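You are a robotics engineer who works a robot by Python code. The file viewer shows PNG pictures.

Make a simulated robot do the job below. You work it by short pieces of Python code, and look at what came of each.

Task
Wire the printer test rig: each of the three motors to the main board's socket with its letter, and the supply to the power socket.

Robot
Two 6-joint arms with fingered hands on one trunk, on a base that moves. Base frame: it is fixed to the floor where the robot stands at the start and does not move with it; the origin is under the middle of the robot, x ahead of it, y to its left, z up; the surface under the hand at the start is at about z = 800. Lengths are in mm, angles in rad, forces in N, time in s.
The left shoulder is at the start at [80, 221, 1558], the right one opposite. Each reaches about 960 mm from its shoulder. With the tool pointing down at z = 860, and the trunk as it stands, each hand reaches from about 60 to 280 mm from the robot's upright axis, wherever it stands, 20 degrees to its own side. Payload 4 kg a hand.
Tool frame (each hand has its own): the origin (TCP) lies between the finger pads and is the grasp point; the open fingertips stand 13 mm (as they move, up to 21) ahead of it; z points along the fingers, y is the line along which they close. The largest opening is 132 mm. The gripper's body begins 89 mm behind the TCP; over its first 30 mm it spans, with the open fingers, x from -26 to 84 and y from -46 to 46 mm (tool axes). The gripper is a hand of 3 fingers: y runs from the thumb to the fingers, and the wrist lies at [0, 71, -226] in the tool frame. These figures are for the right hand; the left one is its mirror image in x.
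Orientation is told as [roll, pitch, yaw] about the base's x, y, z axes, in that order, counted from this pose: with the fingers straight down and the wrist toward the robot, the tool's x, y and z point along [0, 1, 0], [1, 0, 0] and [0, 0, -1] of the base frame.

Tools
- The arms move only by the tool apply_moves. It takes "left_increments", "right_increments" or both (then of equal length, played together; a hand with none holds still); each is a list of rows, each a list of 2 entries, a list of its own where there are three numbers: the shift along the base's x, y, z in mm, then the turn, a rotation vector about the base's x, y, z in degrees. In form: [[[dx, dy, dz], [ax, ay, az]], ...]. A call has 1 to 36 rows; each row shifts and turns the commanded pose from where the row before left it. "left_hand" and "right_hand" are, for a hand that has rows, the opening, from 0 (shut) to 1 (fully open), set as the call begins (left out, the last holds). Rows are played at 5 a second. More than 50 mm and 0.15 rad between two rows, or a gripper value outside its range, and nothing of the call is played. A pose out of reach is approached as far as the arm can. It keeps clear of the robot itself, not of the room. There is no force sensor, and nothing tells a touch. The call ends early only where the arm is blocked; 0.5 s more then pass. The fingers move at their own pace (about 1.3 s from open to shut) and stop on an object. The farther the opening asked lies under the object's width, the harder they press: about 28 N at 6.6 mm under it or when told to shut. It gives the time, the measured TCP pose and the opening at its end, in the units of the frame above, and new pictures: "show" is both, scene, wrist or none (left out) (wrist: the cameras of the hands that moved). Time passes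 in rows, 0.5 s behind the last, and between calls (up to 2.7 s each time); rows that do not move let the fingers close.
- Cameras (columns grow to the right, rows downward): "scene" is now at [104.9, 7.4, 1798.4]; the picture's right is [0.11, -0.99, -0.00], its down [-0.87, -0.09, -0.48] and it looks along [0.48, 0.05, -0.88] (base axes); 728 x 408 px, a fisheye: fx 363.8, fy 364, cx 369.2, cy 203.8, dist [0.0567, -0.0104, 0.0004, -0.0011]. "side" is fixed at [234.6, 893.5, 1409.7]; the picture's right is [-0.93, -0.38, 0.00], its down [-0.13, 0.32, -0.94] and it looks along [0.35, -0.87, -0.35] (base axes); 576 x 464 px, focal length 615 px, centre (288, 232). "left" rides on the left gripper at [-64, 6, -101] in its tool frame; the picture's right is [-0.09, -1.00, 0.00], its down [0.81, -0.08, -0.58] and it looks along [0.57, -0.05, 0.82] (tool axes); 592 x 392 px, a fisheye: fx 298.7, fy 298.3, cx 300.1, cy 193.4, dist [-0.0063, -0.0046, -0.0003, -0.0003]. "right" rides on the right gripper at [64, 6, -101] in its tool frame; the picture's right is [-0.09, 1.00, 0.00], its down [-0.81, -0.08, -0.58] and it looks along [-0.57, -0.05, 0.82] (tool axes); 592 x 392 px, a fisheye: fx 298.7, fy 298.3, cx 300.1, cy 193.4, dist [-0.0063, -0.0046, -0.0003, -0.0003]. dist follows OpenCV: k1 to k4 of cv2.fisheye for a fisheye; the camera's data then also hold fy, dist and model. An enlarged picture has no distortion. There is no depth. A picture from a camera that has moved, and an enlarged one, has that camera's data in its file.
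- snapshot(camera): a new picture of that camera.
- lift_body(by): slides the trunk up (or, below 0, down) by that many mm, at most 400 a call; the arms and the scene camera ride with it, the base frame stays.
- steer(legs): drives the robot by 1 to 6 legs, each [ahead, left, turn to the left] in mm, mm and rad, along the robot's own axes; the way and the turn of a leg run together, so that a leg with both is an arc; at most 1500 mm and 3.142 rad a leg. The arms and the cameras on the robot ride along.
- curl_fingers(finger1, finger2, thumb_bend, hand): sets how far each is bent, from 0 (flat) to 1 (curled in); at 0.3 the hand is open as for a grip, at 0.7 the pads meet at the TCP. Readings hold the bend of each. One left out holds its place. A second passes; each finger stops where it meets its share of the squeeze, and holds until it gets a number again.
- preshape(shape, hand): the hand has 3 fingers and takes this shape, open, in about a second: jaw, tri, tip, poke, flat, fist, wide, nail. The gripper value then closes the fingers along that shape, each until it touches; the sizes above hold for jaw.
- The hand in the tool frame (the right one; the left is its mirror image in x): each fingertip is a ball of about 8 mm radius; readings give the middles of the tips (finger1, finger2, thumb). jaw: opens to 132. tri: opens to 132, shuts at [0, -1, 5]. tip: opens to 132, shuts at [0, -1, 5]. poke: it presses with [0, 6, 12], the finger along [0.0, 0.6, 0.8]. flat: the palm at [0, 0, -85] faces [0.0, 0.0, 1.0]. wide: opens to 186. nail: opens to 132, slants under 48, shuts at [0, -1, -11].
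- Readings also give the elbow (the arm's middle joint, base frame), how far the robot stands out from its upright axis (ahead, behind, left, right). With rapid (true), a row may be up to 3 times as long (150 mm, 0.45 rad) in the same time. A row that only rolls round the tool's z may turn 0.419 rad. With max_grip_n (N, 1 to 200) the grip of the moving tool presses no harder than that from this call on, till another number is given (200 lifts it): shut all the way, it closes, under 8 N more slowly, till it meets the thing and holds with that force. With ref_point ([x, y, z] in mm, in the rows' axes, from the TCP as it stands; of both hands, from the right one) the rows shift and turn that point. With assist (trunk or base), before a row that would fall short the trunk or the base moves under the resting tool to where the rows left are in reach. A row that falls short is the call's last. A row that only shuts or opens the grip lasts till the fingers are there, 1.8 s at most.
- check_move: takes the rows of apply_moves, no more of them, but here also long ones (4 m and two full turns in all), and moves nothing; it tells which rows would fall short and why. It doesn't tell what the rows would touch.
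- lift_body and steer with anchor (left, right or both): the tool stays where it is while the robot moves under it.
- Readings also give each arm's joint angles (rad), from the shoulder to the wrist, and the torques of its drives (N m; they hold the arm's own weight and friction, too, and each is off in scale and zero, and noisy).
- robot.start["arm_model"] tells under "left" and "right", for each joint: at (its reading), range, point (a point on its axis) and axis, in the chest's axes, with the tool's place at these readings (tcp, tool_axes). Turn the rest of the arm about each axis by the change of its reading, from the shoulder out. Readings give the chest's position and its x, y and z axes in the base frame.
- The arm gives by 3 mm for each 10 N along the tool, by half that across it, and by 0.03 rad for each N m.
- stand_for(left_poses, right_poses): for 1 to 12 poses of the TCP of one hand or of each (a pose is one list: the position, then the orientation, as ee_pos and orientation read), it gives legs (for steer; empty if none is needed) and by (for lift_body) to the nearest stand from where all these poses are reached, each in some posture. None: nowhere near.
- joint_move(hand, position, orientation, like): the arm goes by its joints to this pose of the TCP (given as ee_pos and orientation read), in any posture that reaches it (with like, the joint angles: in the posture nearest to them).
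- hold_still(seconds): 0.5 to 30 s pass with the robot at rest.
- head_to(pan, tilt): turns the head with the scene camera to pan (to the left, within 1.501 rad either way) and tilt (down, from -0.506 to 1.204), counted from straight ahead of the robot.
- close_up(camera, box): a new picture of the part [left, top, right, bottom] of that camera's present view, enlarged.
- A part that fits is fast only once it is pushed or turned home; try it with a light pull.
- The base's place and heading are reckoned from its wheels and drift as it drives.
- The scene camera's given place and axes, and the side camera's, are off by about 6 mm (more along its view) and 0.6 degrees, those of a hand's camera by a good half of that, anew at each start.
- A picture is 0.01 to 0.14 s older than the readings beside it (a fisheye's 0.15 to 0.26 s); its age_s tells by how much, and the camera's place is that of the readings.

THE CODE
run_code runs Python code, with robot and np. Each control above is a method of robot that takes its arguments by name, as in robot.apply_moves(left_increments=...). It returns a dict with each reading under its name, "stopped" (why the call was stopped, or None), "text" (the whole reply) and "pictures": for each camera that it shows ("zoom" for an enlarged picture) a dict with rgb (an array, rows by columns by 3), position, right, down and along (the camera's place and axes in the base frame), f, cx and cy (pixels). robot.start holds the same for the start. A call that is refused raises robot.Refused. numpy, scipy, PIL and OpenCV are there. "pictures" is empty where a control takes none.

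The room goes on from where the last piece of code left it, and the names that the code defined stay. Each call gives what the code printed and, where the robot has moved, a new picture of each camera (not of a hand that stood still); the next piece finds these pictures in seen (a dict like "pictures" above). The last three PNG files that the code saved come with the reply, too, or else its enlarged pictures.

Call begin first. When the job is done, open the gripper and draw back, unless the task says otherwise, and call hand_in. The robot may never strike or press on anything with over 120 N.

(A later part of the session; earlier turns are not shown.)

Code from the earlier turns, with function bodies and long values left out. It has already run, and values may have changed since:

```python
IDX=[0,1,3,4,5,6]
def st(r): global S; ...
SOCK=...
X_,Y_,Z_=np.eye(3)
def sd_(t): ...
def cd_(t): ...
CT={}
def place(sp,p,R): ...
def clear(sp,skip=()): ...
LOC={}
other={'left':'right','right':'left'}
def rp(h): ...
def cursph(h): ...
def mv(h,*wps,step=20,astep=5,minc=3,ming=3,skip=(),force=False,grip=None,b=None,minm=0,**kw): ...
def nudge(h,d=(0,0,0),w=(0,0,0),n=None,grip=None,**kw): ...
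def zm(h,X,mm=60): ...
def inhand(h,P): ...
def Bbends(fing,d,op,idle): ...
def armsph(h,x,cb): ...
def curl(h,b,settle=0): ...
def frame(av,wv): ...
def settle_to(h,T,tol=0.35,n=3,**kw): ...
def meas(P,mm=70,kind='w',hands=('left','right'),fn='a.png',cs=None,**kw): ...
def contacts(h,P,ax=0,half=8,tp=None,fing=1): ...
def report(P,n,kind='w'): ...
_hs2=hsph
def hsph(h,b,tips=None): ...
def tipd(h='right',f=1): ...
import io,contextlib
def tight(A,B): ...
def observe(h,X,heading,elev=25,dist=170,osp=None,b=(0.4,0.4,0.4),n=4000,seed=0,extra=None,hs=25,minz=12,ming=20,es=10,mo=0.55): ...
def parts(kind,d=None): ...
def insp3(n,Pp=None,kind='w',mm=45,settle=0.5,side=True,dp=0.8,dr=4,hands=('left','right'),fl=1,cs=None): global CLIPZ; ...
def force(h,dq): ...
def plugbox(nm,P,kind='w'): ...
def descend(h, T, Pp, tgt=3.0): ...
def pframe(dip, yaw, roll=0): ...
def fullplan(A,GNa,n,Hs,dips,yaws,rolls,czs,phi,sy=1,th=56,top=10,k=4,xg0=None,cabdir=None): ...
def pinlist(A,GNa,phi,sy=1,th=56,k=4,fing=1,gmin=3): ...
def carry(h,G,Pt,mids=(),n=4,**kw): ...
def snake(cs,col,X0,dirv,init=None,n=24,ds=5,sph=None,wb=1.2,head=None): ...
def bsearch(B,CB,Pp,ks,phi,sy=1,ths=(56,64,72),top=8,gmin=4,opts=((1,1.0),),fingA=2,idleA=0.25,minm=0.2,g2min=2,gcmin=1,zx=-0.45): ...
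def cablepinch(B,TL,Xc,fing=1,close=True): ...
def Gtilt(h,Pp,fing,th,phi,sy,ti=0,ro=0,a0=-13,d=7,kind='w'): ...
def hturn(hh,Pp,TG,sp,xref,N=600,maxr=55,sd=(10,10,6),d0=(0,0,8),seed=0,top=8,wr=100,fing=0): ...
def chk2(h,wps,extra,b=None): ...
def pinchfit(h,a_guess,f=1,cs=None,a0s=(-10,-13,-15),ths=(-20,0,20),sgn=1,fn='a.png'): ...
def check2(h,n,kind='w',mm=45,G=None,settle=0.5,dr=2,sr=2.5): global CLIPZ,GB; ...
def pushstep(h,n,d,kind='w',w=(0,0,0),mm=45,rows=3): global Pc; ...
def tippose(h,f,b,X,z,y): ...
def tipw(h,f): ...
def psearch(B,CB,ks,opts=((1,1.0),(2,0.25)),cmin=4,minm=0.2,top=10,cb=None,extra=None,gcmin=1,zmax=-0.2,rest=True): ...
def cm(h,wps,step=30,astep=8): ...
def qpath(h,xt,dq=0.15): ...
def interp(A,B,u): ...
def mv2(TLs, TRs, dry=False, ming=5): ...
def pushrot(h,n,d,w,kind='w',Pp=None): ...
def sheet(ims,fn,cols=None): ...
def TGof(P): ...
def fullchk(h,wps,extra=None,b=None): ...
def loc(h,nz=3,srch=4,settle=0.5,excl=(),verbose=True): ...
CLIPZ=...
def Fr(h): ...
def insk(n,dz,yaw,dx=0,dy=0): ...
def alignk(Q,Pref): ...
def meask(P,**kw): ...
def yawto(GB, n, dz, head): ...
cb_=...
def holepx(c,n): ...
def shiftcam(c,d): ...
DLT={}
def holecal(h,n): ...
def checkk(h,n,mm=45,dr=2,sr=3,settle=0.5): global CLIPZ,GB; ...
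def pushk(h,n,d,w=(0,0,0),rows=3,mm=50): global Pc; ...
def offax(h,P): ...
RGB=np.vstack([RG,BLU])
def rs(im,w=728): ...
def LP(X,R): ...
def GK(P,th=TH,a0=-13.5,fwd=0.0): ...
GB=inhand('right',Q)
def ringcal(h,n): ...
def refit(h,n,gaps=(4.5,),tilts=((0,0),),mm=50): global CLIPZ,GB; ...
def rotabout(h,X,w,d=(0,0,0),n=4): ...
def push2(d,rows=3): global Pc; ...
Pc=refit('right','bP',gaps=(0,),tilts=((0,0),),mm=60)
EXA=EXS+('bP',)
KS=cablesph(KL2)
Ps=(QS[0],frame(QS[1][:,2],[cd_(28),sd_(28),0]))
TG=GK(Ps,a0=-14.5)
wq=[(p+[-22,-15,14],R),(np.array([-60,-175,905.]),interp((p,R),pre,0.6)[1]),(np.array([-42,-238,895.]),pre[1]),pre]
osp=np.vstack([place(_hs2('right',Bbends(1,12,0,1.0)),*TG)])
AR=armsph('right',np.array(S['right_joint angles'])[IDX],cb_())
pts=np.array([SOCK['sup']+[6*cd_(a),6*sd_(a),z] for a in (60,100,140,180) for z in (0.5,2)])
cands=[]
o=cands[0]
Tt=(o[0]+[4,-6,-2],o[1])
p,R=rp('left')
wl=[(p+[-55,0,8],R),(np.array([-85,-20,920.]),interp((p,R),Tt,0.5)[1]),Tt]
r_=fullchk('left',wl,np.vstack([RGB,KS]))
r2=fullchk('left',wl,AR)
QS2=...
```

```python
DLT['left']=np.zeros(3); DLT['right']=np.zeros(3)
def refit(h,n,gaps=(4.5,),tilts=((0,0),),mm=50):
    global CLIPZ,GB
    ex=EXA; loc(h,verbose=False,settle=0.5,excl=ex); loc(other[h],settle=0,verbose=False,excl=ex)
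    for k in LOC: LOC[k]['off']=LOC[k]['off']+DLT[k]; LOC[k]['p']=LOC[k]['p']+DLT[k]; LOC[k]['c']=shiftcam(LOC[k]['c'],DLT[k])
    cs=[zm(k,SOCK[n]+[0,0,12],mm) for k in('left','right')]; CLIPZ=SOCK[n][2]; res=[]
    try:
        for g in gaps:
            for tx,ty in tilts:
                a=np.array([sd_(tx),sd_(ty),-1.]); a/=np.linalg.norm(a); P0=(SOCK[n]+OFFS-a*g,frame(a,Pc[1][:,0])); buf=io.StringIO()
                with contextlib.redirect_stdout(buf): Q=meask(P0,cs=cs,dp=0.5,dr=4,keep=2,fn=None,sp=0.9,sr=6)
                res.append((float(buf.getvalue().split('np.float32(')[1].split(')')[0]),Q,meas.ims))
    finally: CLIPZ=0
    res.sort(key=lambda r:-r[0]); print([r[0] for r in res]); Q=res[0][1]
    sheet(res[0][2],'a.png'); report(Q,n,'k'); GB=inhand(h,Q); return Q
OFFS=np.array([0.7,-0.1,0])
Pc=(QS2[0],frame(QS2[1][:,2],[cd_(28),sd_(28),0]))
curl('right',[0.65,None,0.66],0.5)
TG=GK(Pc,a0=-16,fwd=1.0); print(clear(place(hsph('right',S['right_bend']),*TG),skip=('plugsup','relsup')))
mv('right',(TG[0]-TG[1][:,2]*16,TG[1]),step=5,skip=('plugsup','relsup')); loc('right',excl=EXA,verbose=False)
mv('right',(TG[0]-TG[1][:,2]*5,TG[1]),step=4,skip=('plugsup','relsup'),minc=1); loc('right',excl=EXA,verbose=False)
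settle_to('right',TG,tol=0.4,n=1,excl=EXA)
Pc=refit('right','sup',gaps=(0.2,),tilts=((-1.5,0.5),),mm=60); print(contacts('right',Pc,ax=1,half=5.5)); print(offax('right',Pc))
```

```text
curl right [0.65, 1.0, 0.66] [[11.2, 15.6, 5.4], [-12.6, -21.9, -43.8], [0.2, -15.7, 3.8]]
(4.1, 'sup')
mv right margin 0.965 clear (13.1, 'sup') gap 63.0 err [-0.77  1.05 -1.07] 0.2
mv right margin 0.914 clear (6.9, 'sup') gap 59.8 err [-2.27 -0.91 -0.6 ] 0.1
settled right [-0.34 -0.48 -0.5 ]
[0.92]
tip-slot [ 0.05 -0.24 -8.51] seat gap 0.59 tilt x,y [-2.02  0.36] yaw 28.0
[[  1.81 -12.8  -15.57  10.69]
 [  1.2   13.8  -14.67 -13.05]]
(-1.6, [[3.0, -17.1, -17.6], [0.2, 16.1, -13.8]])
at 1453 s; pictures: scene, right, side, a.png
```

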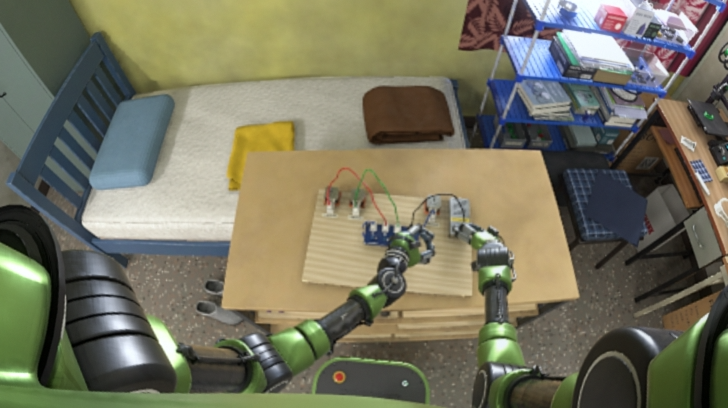

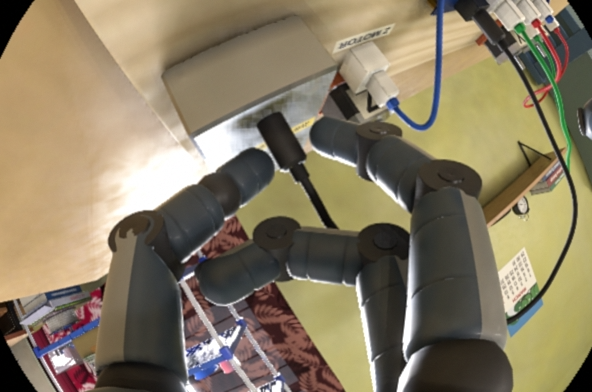

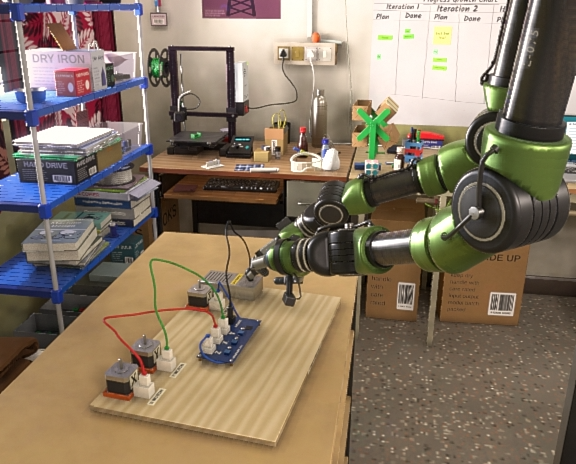

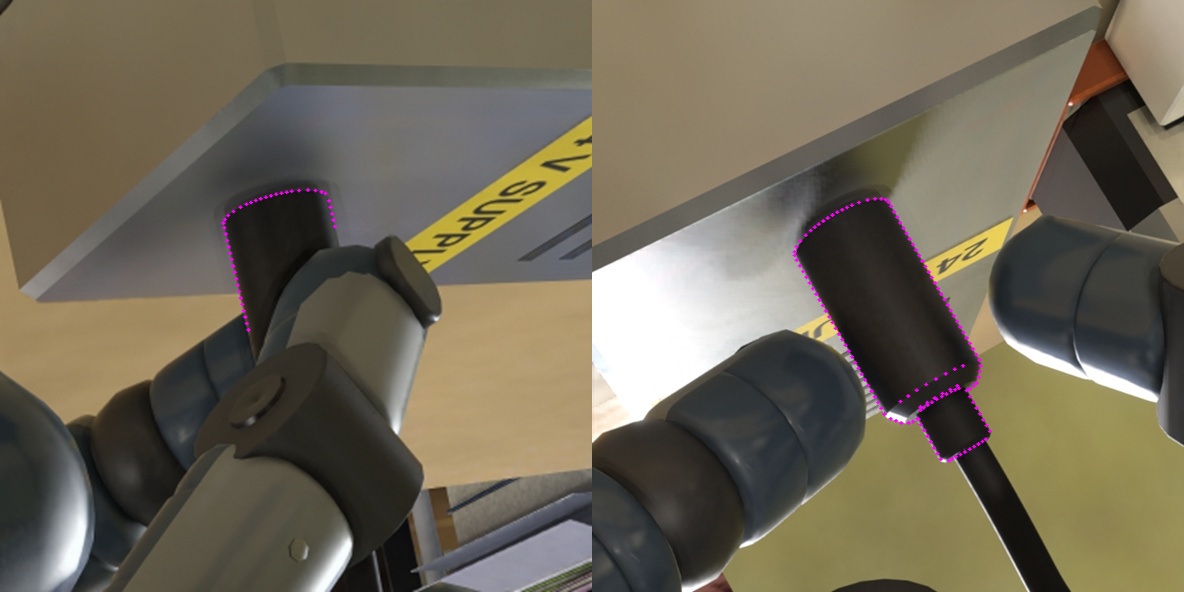

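```python
nudge('right',Pc[1]@np.array([-0.3,1.0,0.0]),n=2); st(robot.hold_still(seconds=0.5))
q0=np.array(S['right_joint torques'])
curl('right',[0.76,None,0.70],0)
def push2(d,rows=3,n='sup'):
    global Pc
    nudge('right',d,n=rows); a=Pc[1][:,2]; g=Pc[0][2]-SOCK[n][2]
    Pc=refit('right',n,gaps=(max(g-0.5,0),),tilts=((np.degrees(a[0]),np.degrees(a[1])),(0,0)),mm=60)
    print(offax('right',Pc),S['right_bend'],S['right_fingertips'][0],S['right_fingertips'][2],tipd('right',0),'F',force('right',np.array(S['right_joint torques'])-q0),[len(LOC[k]['ob']) for k in LOC])
push2((0.5,0,-3.5))
```

```text
curl right [0.7, 1.0, 0.7] [[11.7, 9.0, 3.4], [-12.6, -21.9, -43.8], [-0.2, -9.5, 4.8]]
loc left [ -68.14 -128.76  912.97] off [ 0.19 -0.19  0.47] n 2
[0.91, 0.91]
tip-slot [ 0.46  0.18 -8.9 ] seat gap 0.18 tilt x,y [0.3  3.55] yaw 27.8
(-3.56, [[2.5, -11.1, -14.7], [4.6, 10.7, -15.7]]) [0.7, 1.0, 0.71] [12.1, 10.1, 3.4] [-0.2, -8.3, 4.0] 22.1 F [-0.81 -1.47 -4.87] [2, 6]
at 1457 s; pictures: scene, right, side, a.png
```

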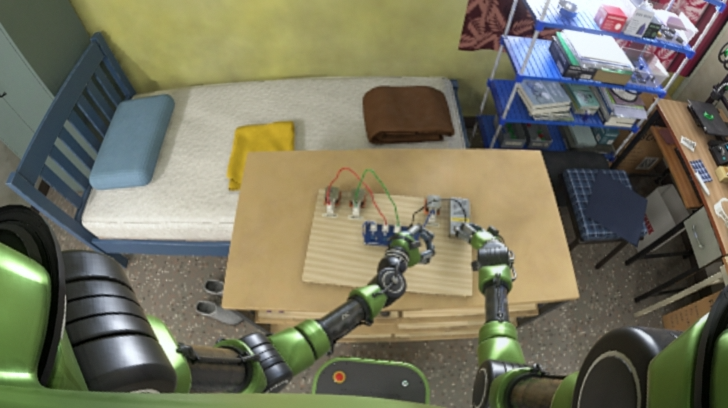

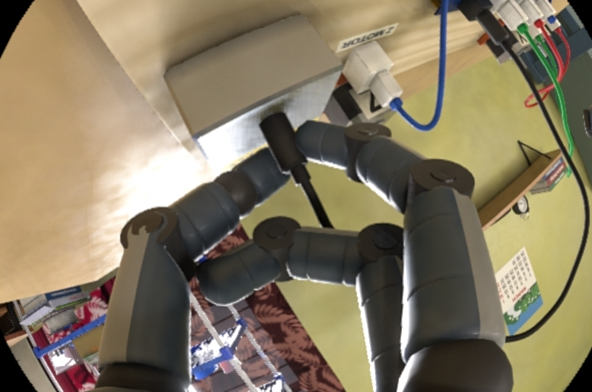

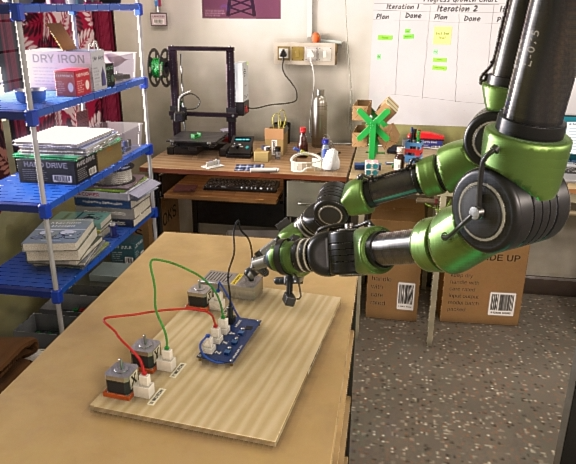

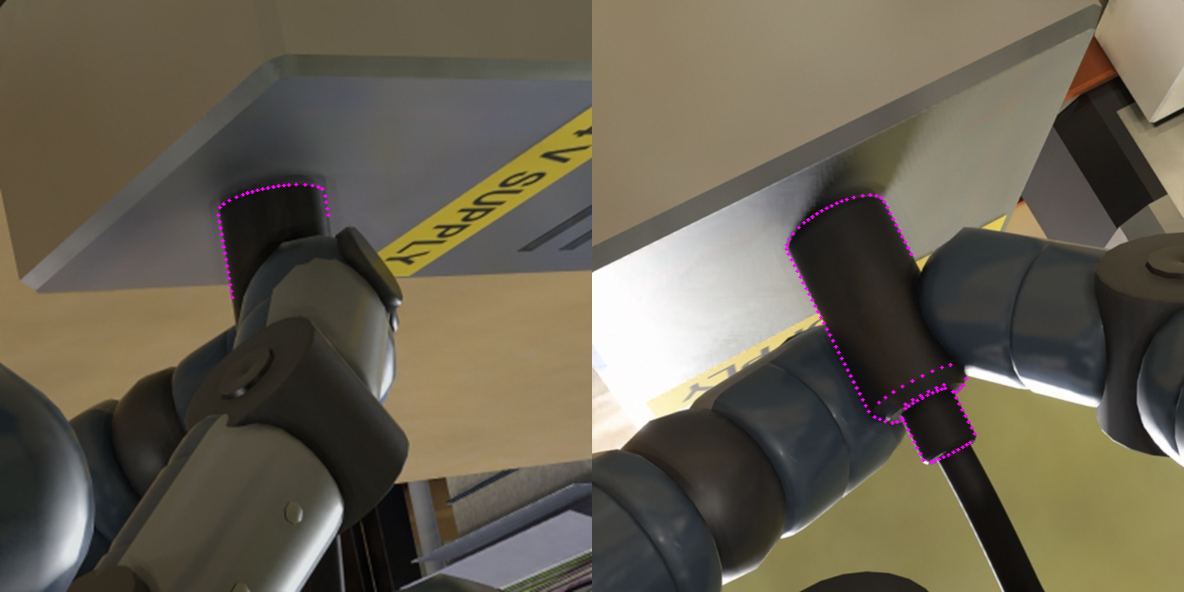

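```python
nudge('right',(0,0.5,1.5),n=1)
curl('right',[0.66,None,0.675],0.5)
Pc=refit('right','sup',gaps=(0.2,),tilts=((0,1),),mm=60); ct=contacts('right',Pc,ax=1,half=5.5); print(ct); print(offax('right',Pc))
```

```text
curl right [0.66, 1.0, 0.68] [[11.9, 15.0, 4.9], [-12.6, -21.9, -43.8], [0.1, -13.9, 5.5]]
[0.92]
tip-slot [ 0.25  0.1  -8.69] seat gap 0.39 tilt x,y [1.8  3.69] yaw 27.8
[[  3.95 -12.8  -13.05  11.4 ]
 [  3.36  13.8  -12.73 -12.32]]
(-4.27, [[4.6, -16.0, -14.7], [4.0, 15.1, -11.3]])
at 1460 s; pictures: scene, right, side, a.png
```

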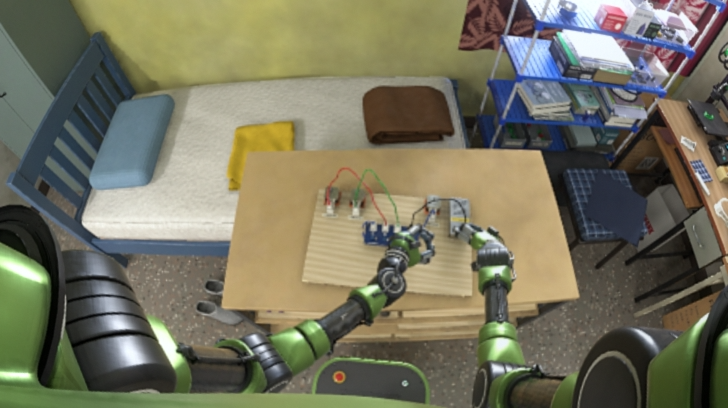

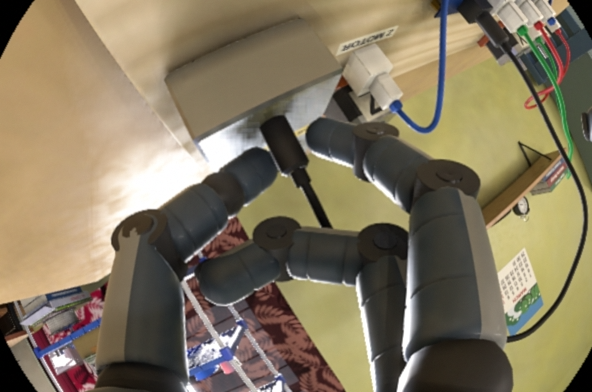

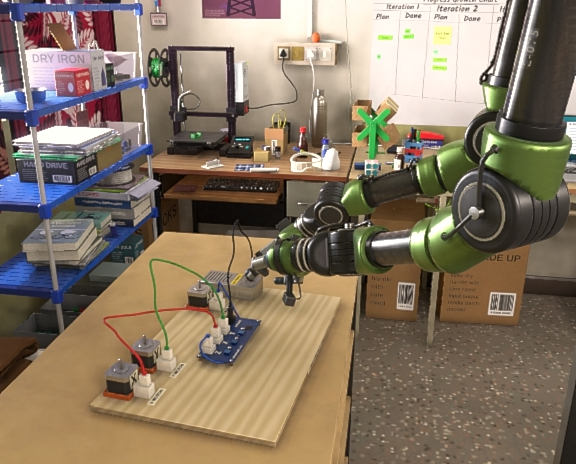

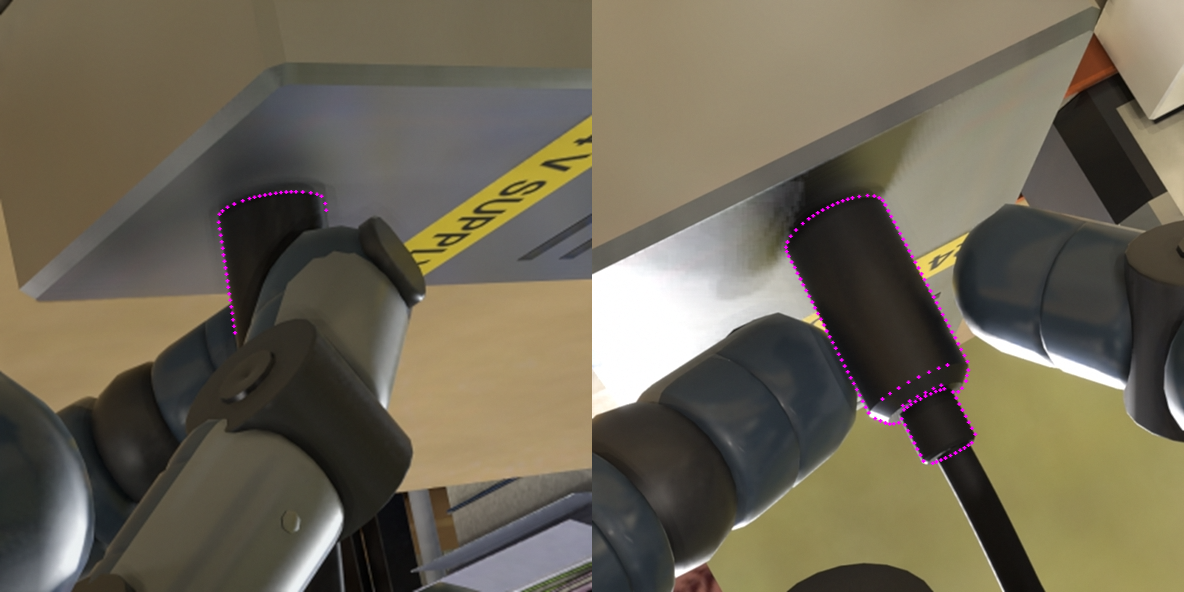

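```python
nudge('right',Pc[1]@np.array([-3.3,0.0,-2.5]),n=3)
Pc=refit('right','sup',gaps=(0.3,),tilts=((1.5,3.5),),mm=60); ct=contacts('right',Pc,ax=1,half=5.5); print(ct); print(offax('right',Pc))
```

```text
[0.9]
tip-slot [ 0.33  0.2  -8.72] seat gap 0.36 tilt x,y [2.   3.79] yaw 27.7
[[  0.4  -12.8  -16.62  11.4 ]
 [ -0.22  13.8  -16.29 -12.33]]
(-0.71, [[1.0, -16.0, -18.3], [0.4, 15.1, -14.9]])
at 1461 s; pictures: scene, right, side, a.png
```

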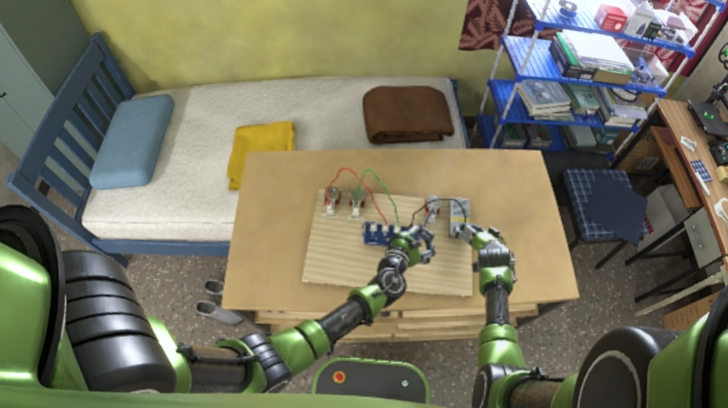

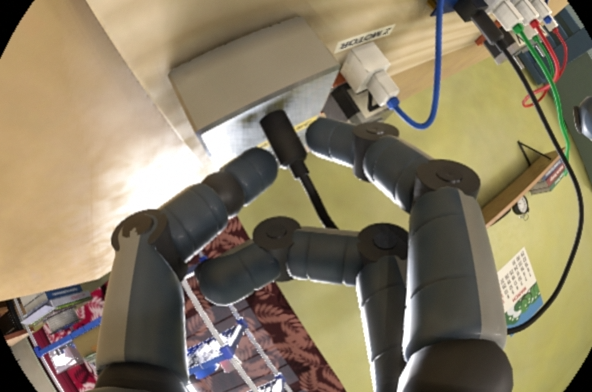

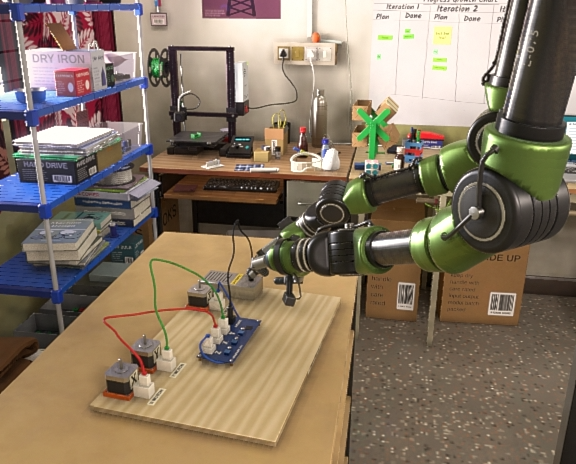

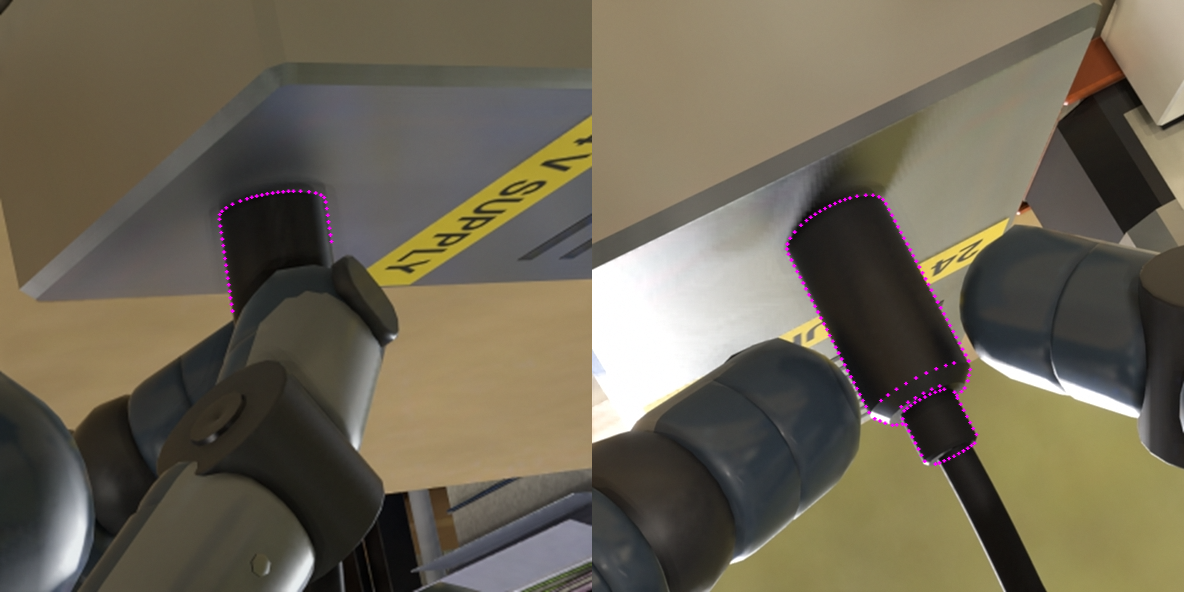

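```python
nudge('right',(0.2,0.3,-0.8),n=1); st(robot.hold_still(seconds=0.5))
q0=np.array(S['right_joint torques'])
curl('right',[0.76,None,0.70],0)
push2((0.7,1.0,-3.5))
```

```text
curl right [0.7, 1.0, 0.69] [[12.1, 9.1, 3.7], [-12.6, -21.9, -43.8], [-0.6, -11.4, 3.7]]
loc left [ -67.84 -128.33  912.92] off [ 0.24 -0.04  0.4 ] n 2
[0.91, 0.91]
tip-slot [ 0.9   0.26 -9.29] seat gap -0.22 tilt x,y [0.15 4.64] yaw 27.8
(-2.3, [[0.7, -11.7, -14.0], [3.9, 11.3, -13.9]]) [0.71, 1.0, 0.7] [11.9, 8.0, 3.5] [-0.3, -11.7, 5.8] 23.3 F [-2.06 -3.49 -4.01] [2, 6]
at 1465 s; pictures: scene, right, side, a.png
```

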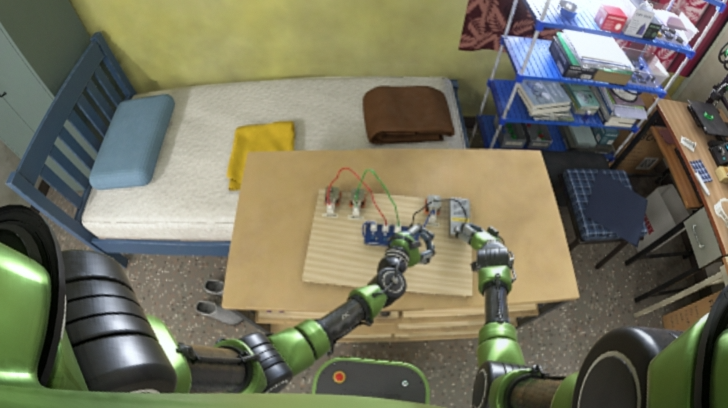

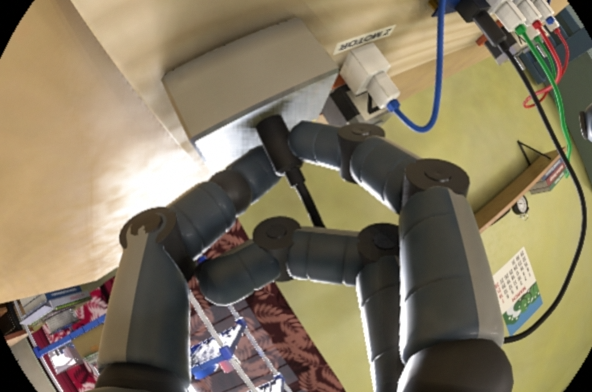

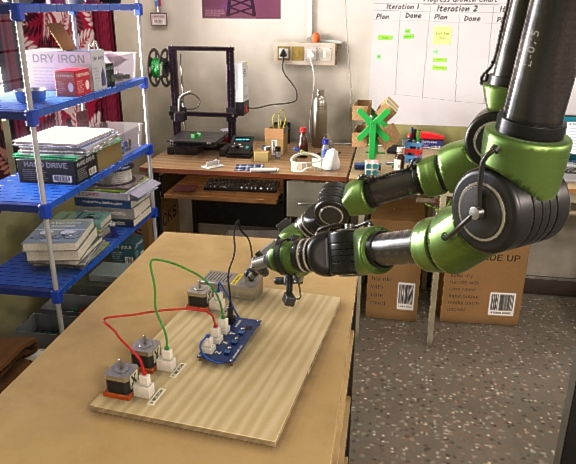

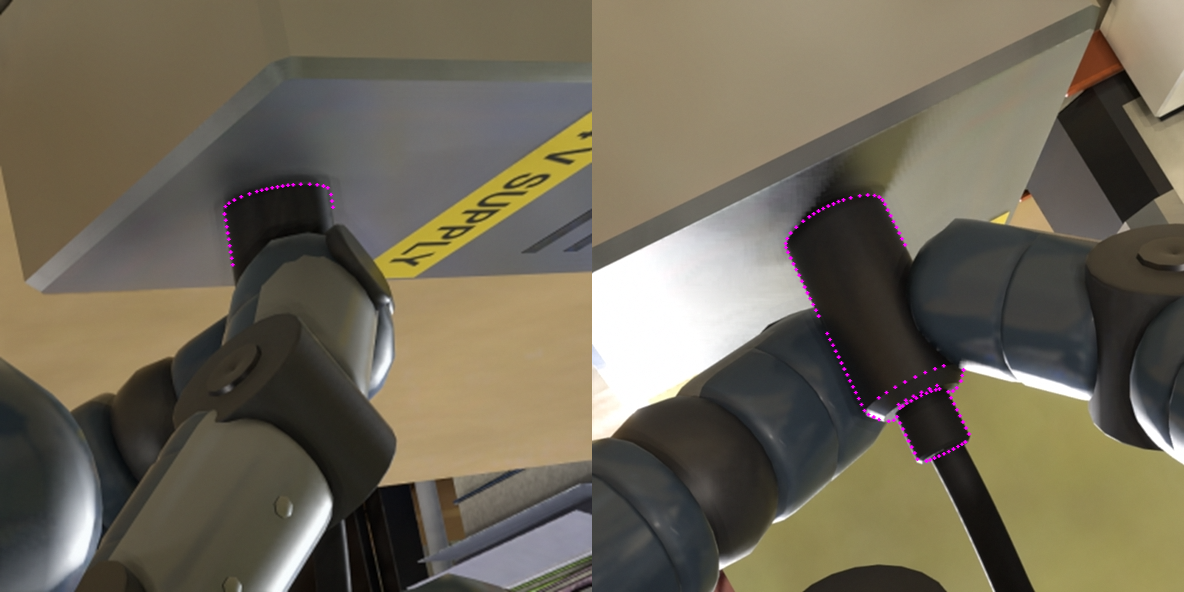

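```python
push2((-0.9,2.2,-2.5))
```

```text
[0.91, 0.91]
tip-slot [ 0.17 -0.02 -9.11] seat gap -0.02 tilt x,y [1.93 2.39] yaw 27.8
(-4.44, [[2.7, -11.4, -13.0], [6.3, 11.6, -11.4]]) [0.71, 1.0, 0.7] [11.4, 8.8, 3.8] [0.7, -11.0, 6.7] 22.7 F [-1.78 -2.03 -5.81] [4, 6]
at 1467 s; pictures: scene, side, a.png
```

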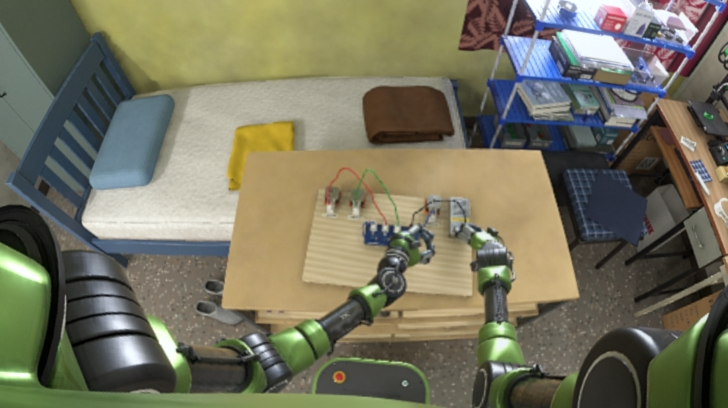

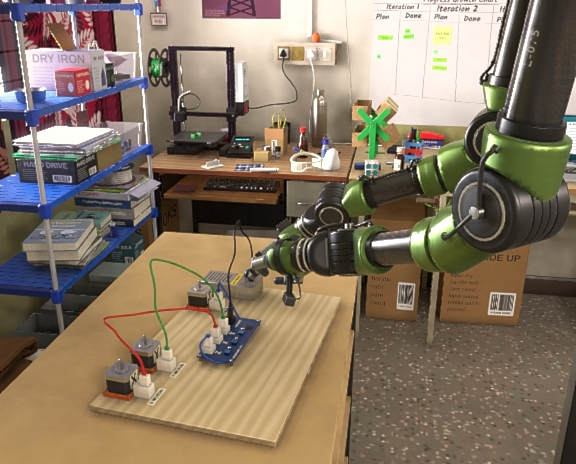

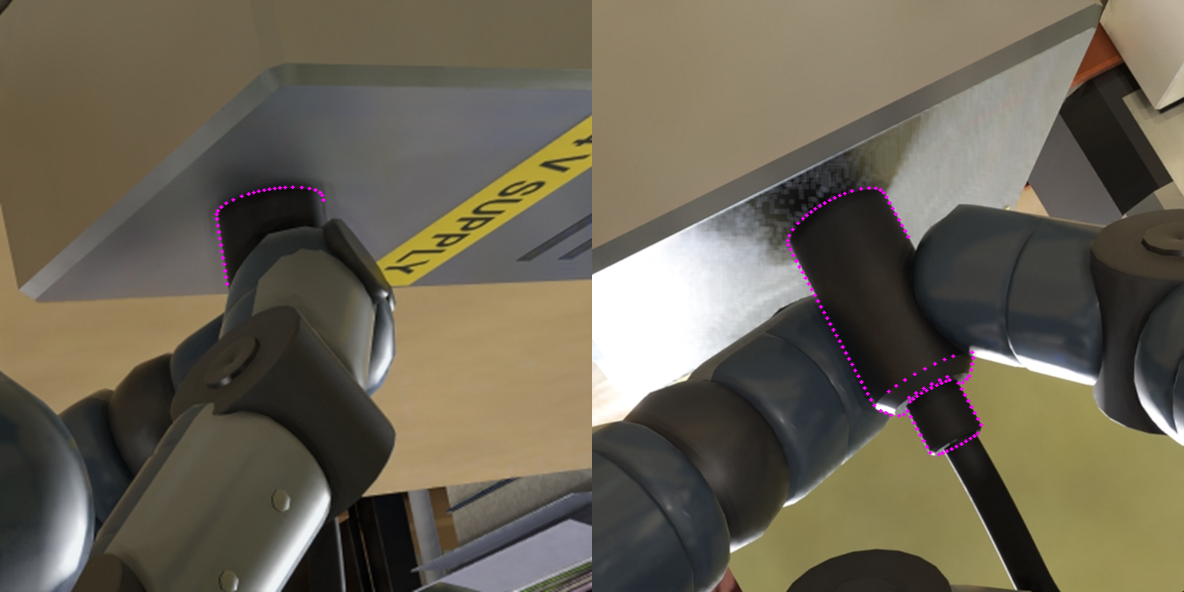

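```python
nudge('right',(0,0,2.5),n=2)
curl('right',[0.66,None,0.675],0.5)
Pc=refit('right','sup',gaps=(0.2,),tilts=((1.5,2),),mm=60); ct=contacts('right',Pc,ax=1,half=5.5); print(ct)
d=np.array([-0.9-ct[:,0].mean(),(ct[1,3]+12.3)*-0.85,-16.5-ct[:,2].mean()]); print(d)
nudge('right',Pc[1]@d,n=3)
Pc=refit('right','sup',gaps=(0.2,),tilts=((1.5,2),),mm=60); ct=contacts('right',Pc,ax=1,half=5.5); print(ct); print(offax('right',Pc),[len(LOC[k]['ob']) for k in LOC])
```

```text
curl right [0.66, 1.0, 0.66] [[12.0, 16.1, 3.1], [-12.6, -21.9, -43.8], [0.6, -14.6, 4.3]]
[0.92]
tip-slot [ 0.09 -0.17 -9.08] seat gap 0.02 tilt x,y [0.81 0.44] yaw 27.8
[[  1.68 -12.8  -12.36   9.96]
 [  1.06  13.8  -10.87 -13.81]]
[-2.27  1.29 -4.89]
[0.91]
tip-slot [ 0.12 -0.18 -9.14] seat gap -0.04 tilt x,y [0.73 0.56] yaw 27.8
[[ -0.59 -12.8  -17.12  10.77]
 [ -1.15  13.8  -15.67 -12.99]]
(0.91, [[0.0, -16.3, -19.2], [-1.7, 14.4, -15.7]]) [4, 6]
at 1472 s; pictures: scene, right, side, a.png
```

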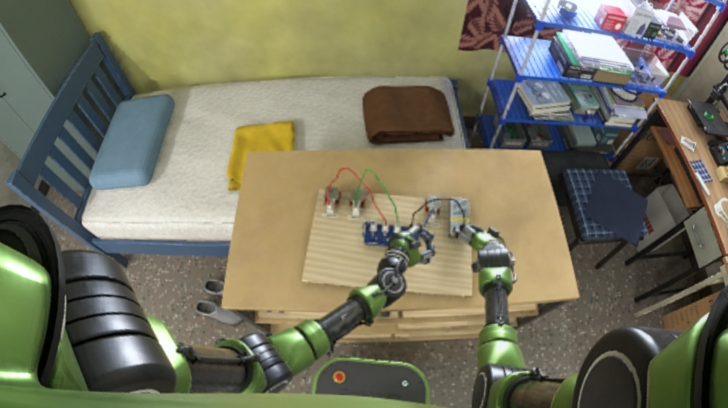

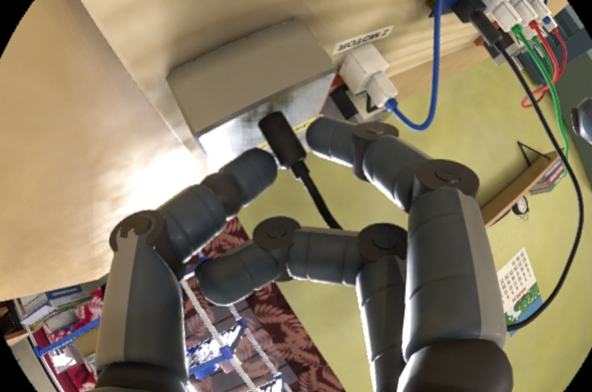

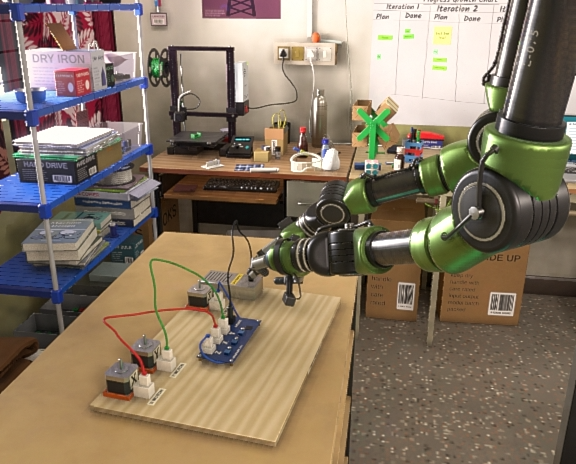

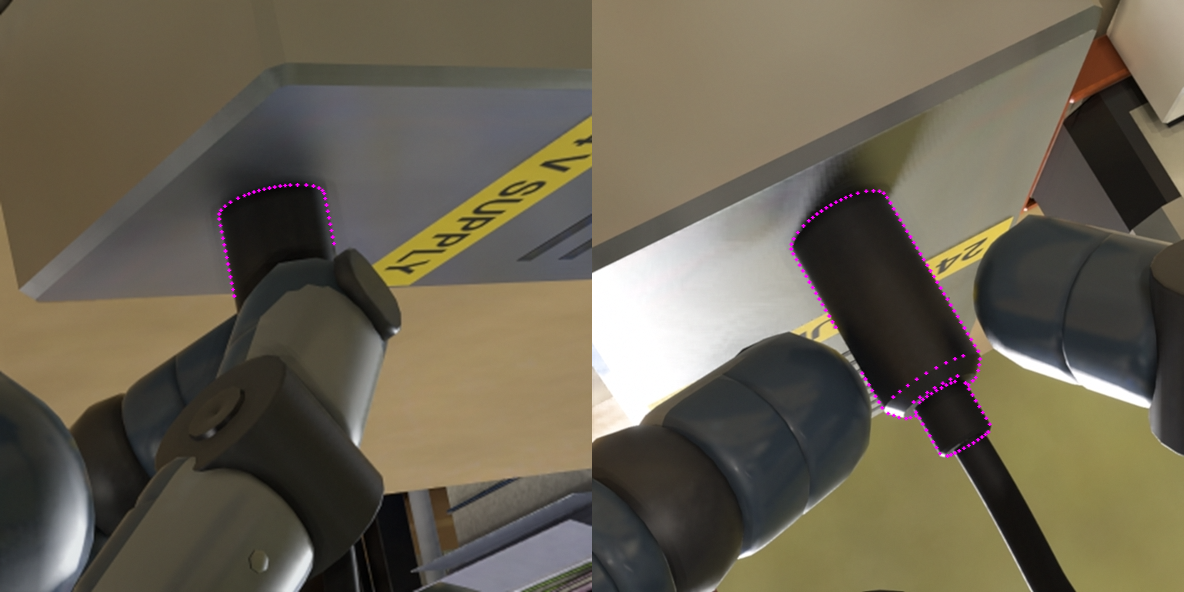

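```python
G0=Pc[0].copy()
nudge('right',(0.2,0.0,-0.8),n=1); st(robot.hold_still(seconds=0.5))
q0=np.array(S['right_joint torques'])
curl('right',[0.76,None,0.70],0)
push2((-0.2,0.0,-5.0),rows=3)
```

```text
curl right [0.71, 1.0, 0.7] [[12.4, 8.9, 2.9], [-12.6, -21.9, -43.8], [1.0, -8.8, 4.4]]
[0.91, 0.91]
tip-slot [ 0.05 -0.44 -8.9 ] seat gap 0.16 tilt x,y [-1.12 -5.02] yaw 27.5
(3.3, [[-5.0, -9.8, -15.3], [-1.5, 11.0, -13.9]]) [0.7, 1.0, 0.7] [12.4, 9.8, 2.8] [-0.6, -7.5, 4.5] 21.7 F [ 0.83  2.88 -6.55] [4, 6]
at 1475 s; pictures: scene, right, side, a.png
```

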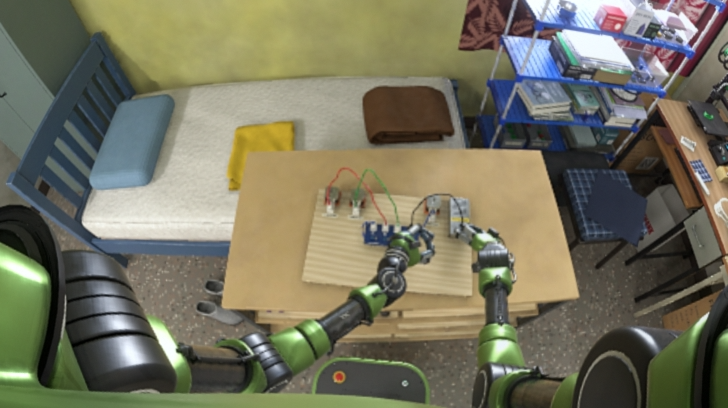

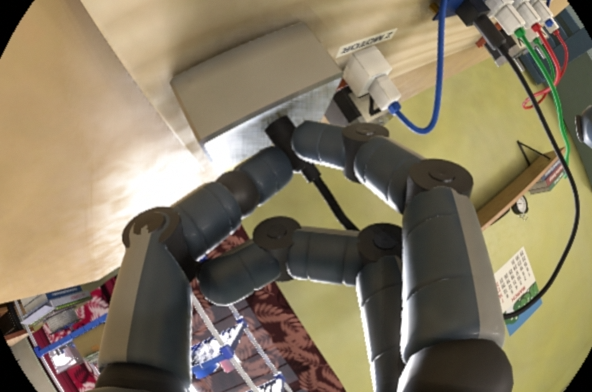

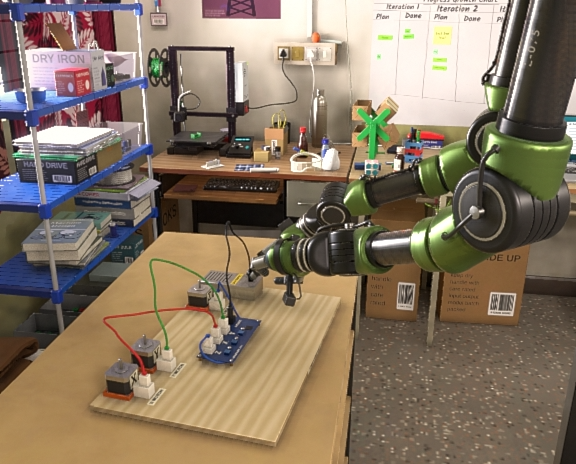

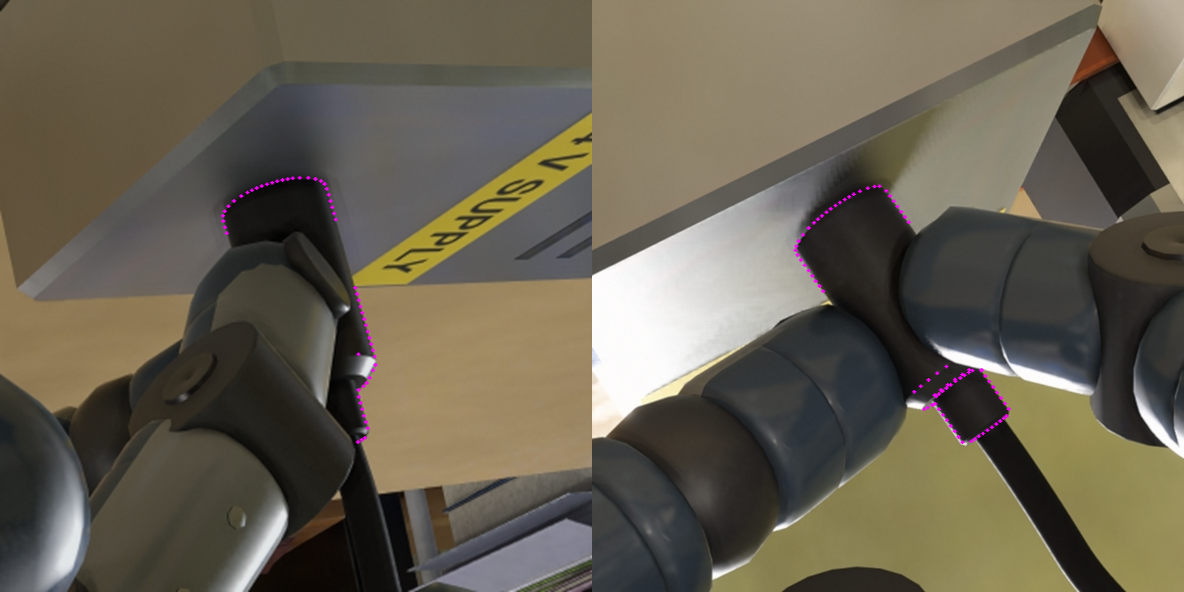

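```python
w28=np.array([cd_(28),sd_(28),0]); t28=np.array([sd_(28),-cd_(28),0])
push2(2.3*t28+0.5*w28-2.5*Z_,rows=3)
```

```text
[0.91, 0.9]
tip-slot [ 0.25  0.12 -9.17] seat gap -0.09 tilt x,y [-3.05  1.98] yaw 27.4
(3.42, [[-5.6, -9.9, -11.1], [-1.0, 11.9, -10.9]]) [0.72, 1.0, 0.69] [12.7, 6.6, 1.7] [-0.3, -11.8, 4.9] 22.8 F [  8.41  -4.5  -11.35] [4, 6]
at 1477 s; pictures: scene, side, a.png
```

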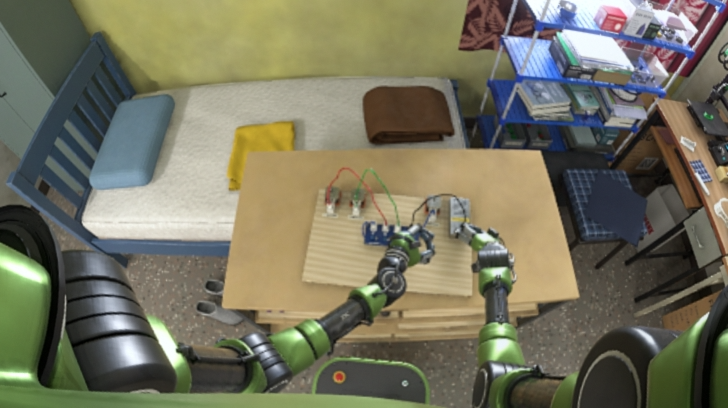

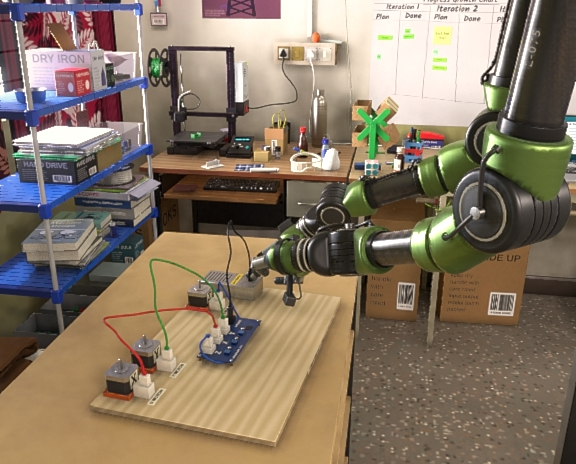

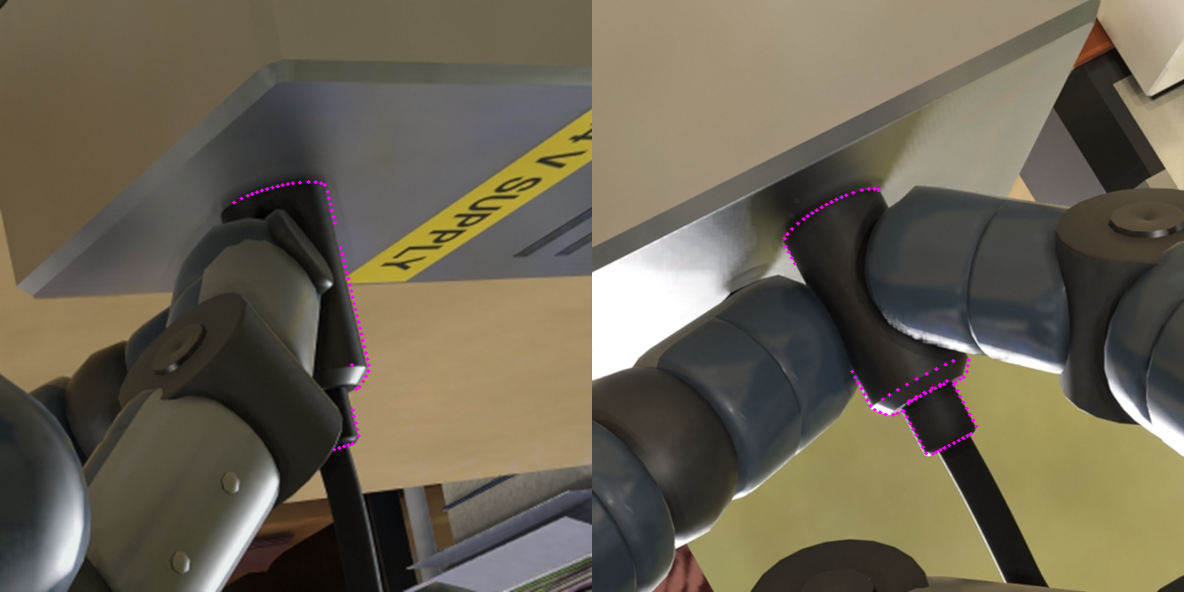

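```python
push2(-1.5*t28-0.9*w28+0.0*Z_,rows=2)
```

```text
[0.9, 0.9]
tip-slot [ 0.15  0.06 -9.13] seat gap -0.05 tilt x,y [-3.09  1.71] yaw 27.4
(3.28, [[-5.5, -10.1, -11.1], [-0.9, 11.6, -10.9]]) [0.72, 1.0, 0.69] [12.7, 6.6, 1.7] [-0.3, -11.8, 4.9] 22.8 F [ 3.24 -1.6  -7.1 ] [4, 6]
at 1478 s; pictures: scene, side, a.png
```

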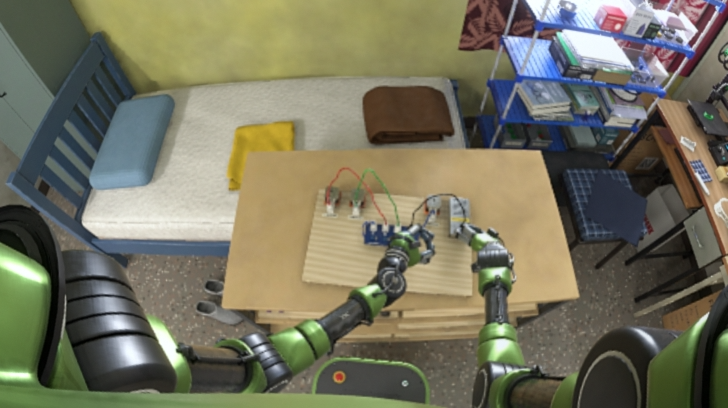

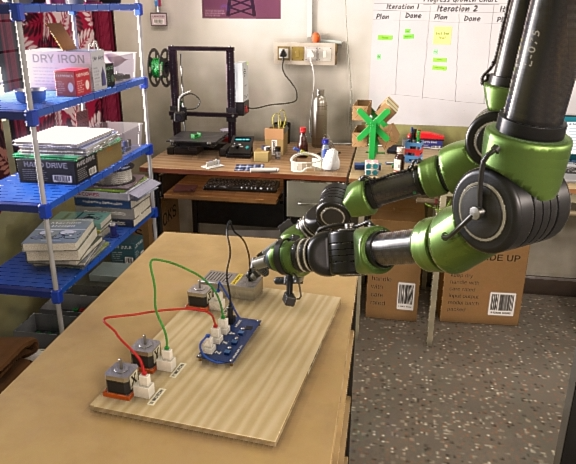

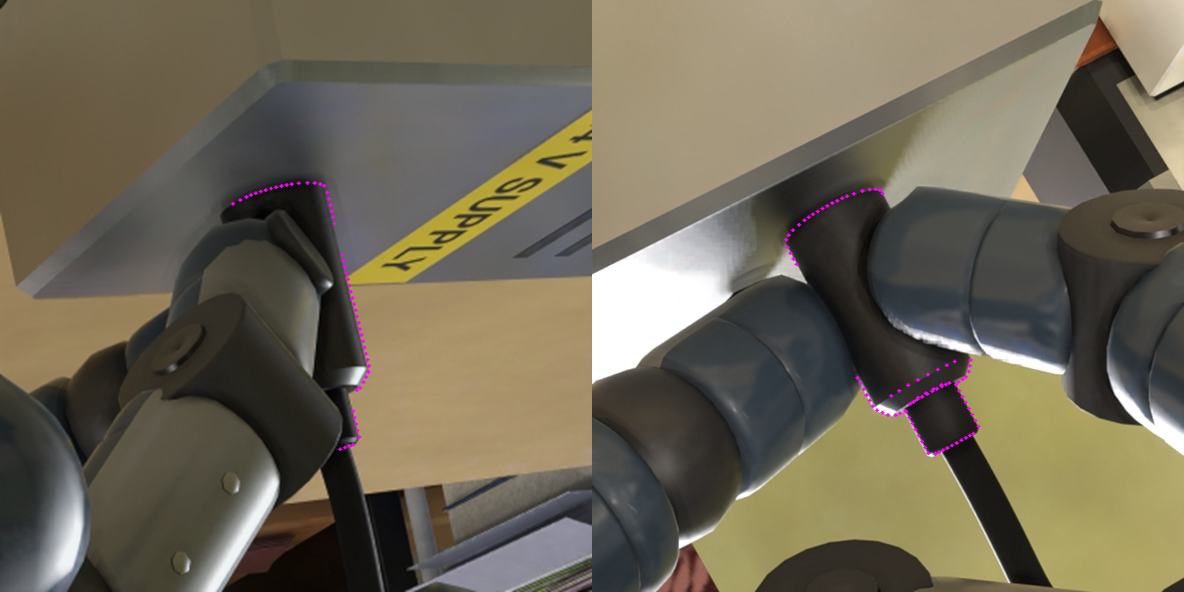

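```python
nudge('right',-1.3*t28-0.3*w28+1.8*Z_,n=2)
curl('right',[0.655,None,0.67],0.5)
nudge('right',(0,0,3),n=2)
Pc=refit('right','sup',gaps=(0.0,),tilts=((-1,1),),mm=60); print(offax('right',Pc),[len(LOC[k]['ob']) for k in LOC])
```

```text
curl right [0.66, 1.0, 0.6] [[11.7, 15.8, 1.8], [-12.6, -21.9, -43.8], [0.0, -20.8, 1.4]]
[0.92]
tip-slot [-0.44 -0.22 -9.28] seat gap -0.2 tilt x,y [-3.4   0.14] yaw 27.5
(3.67, [[-4.9, -18.2, -18.2], [-2.4, 18.1, -9.6]]) [4, 6]
at 1482 s; pictures: scene, right, side, a.png
```

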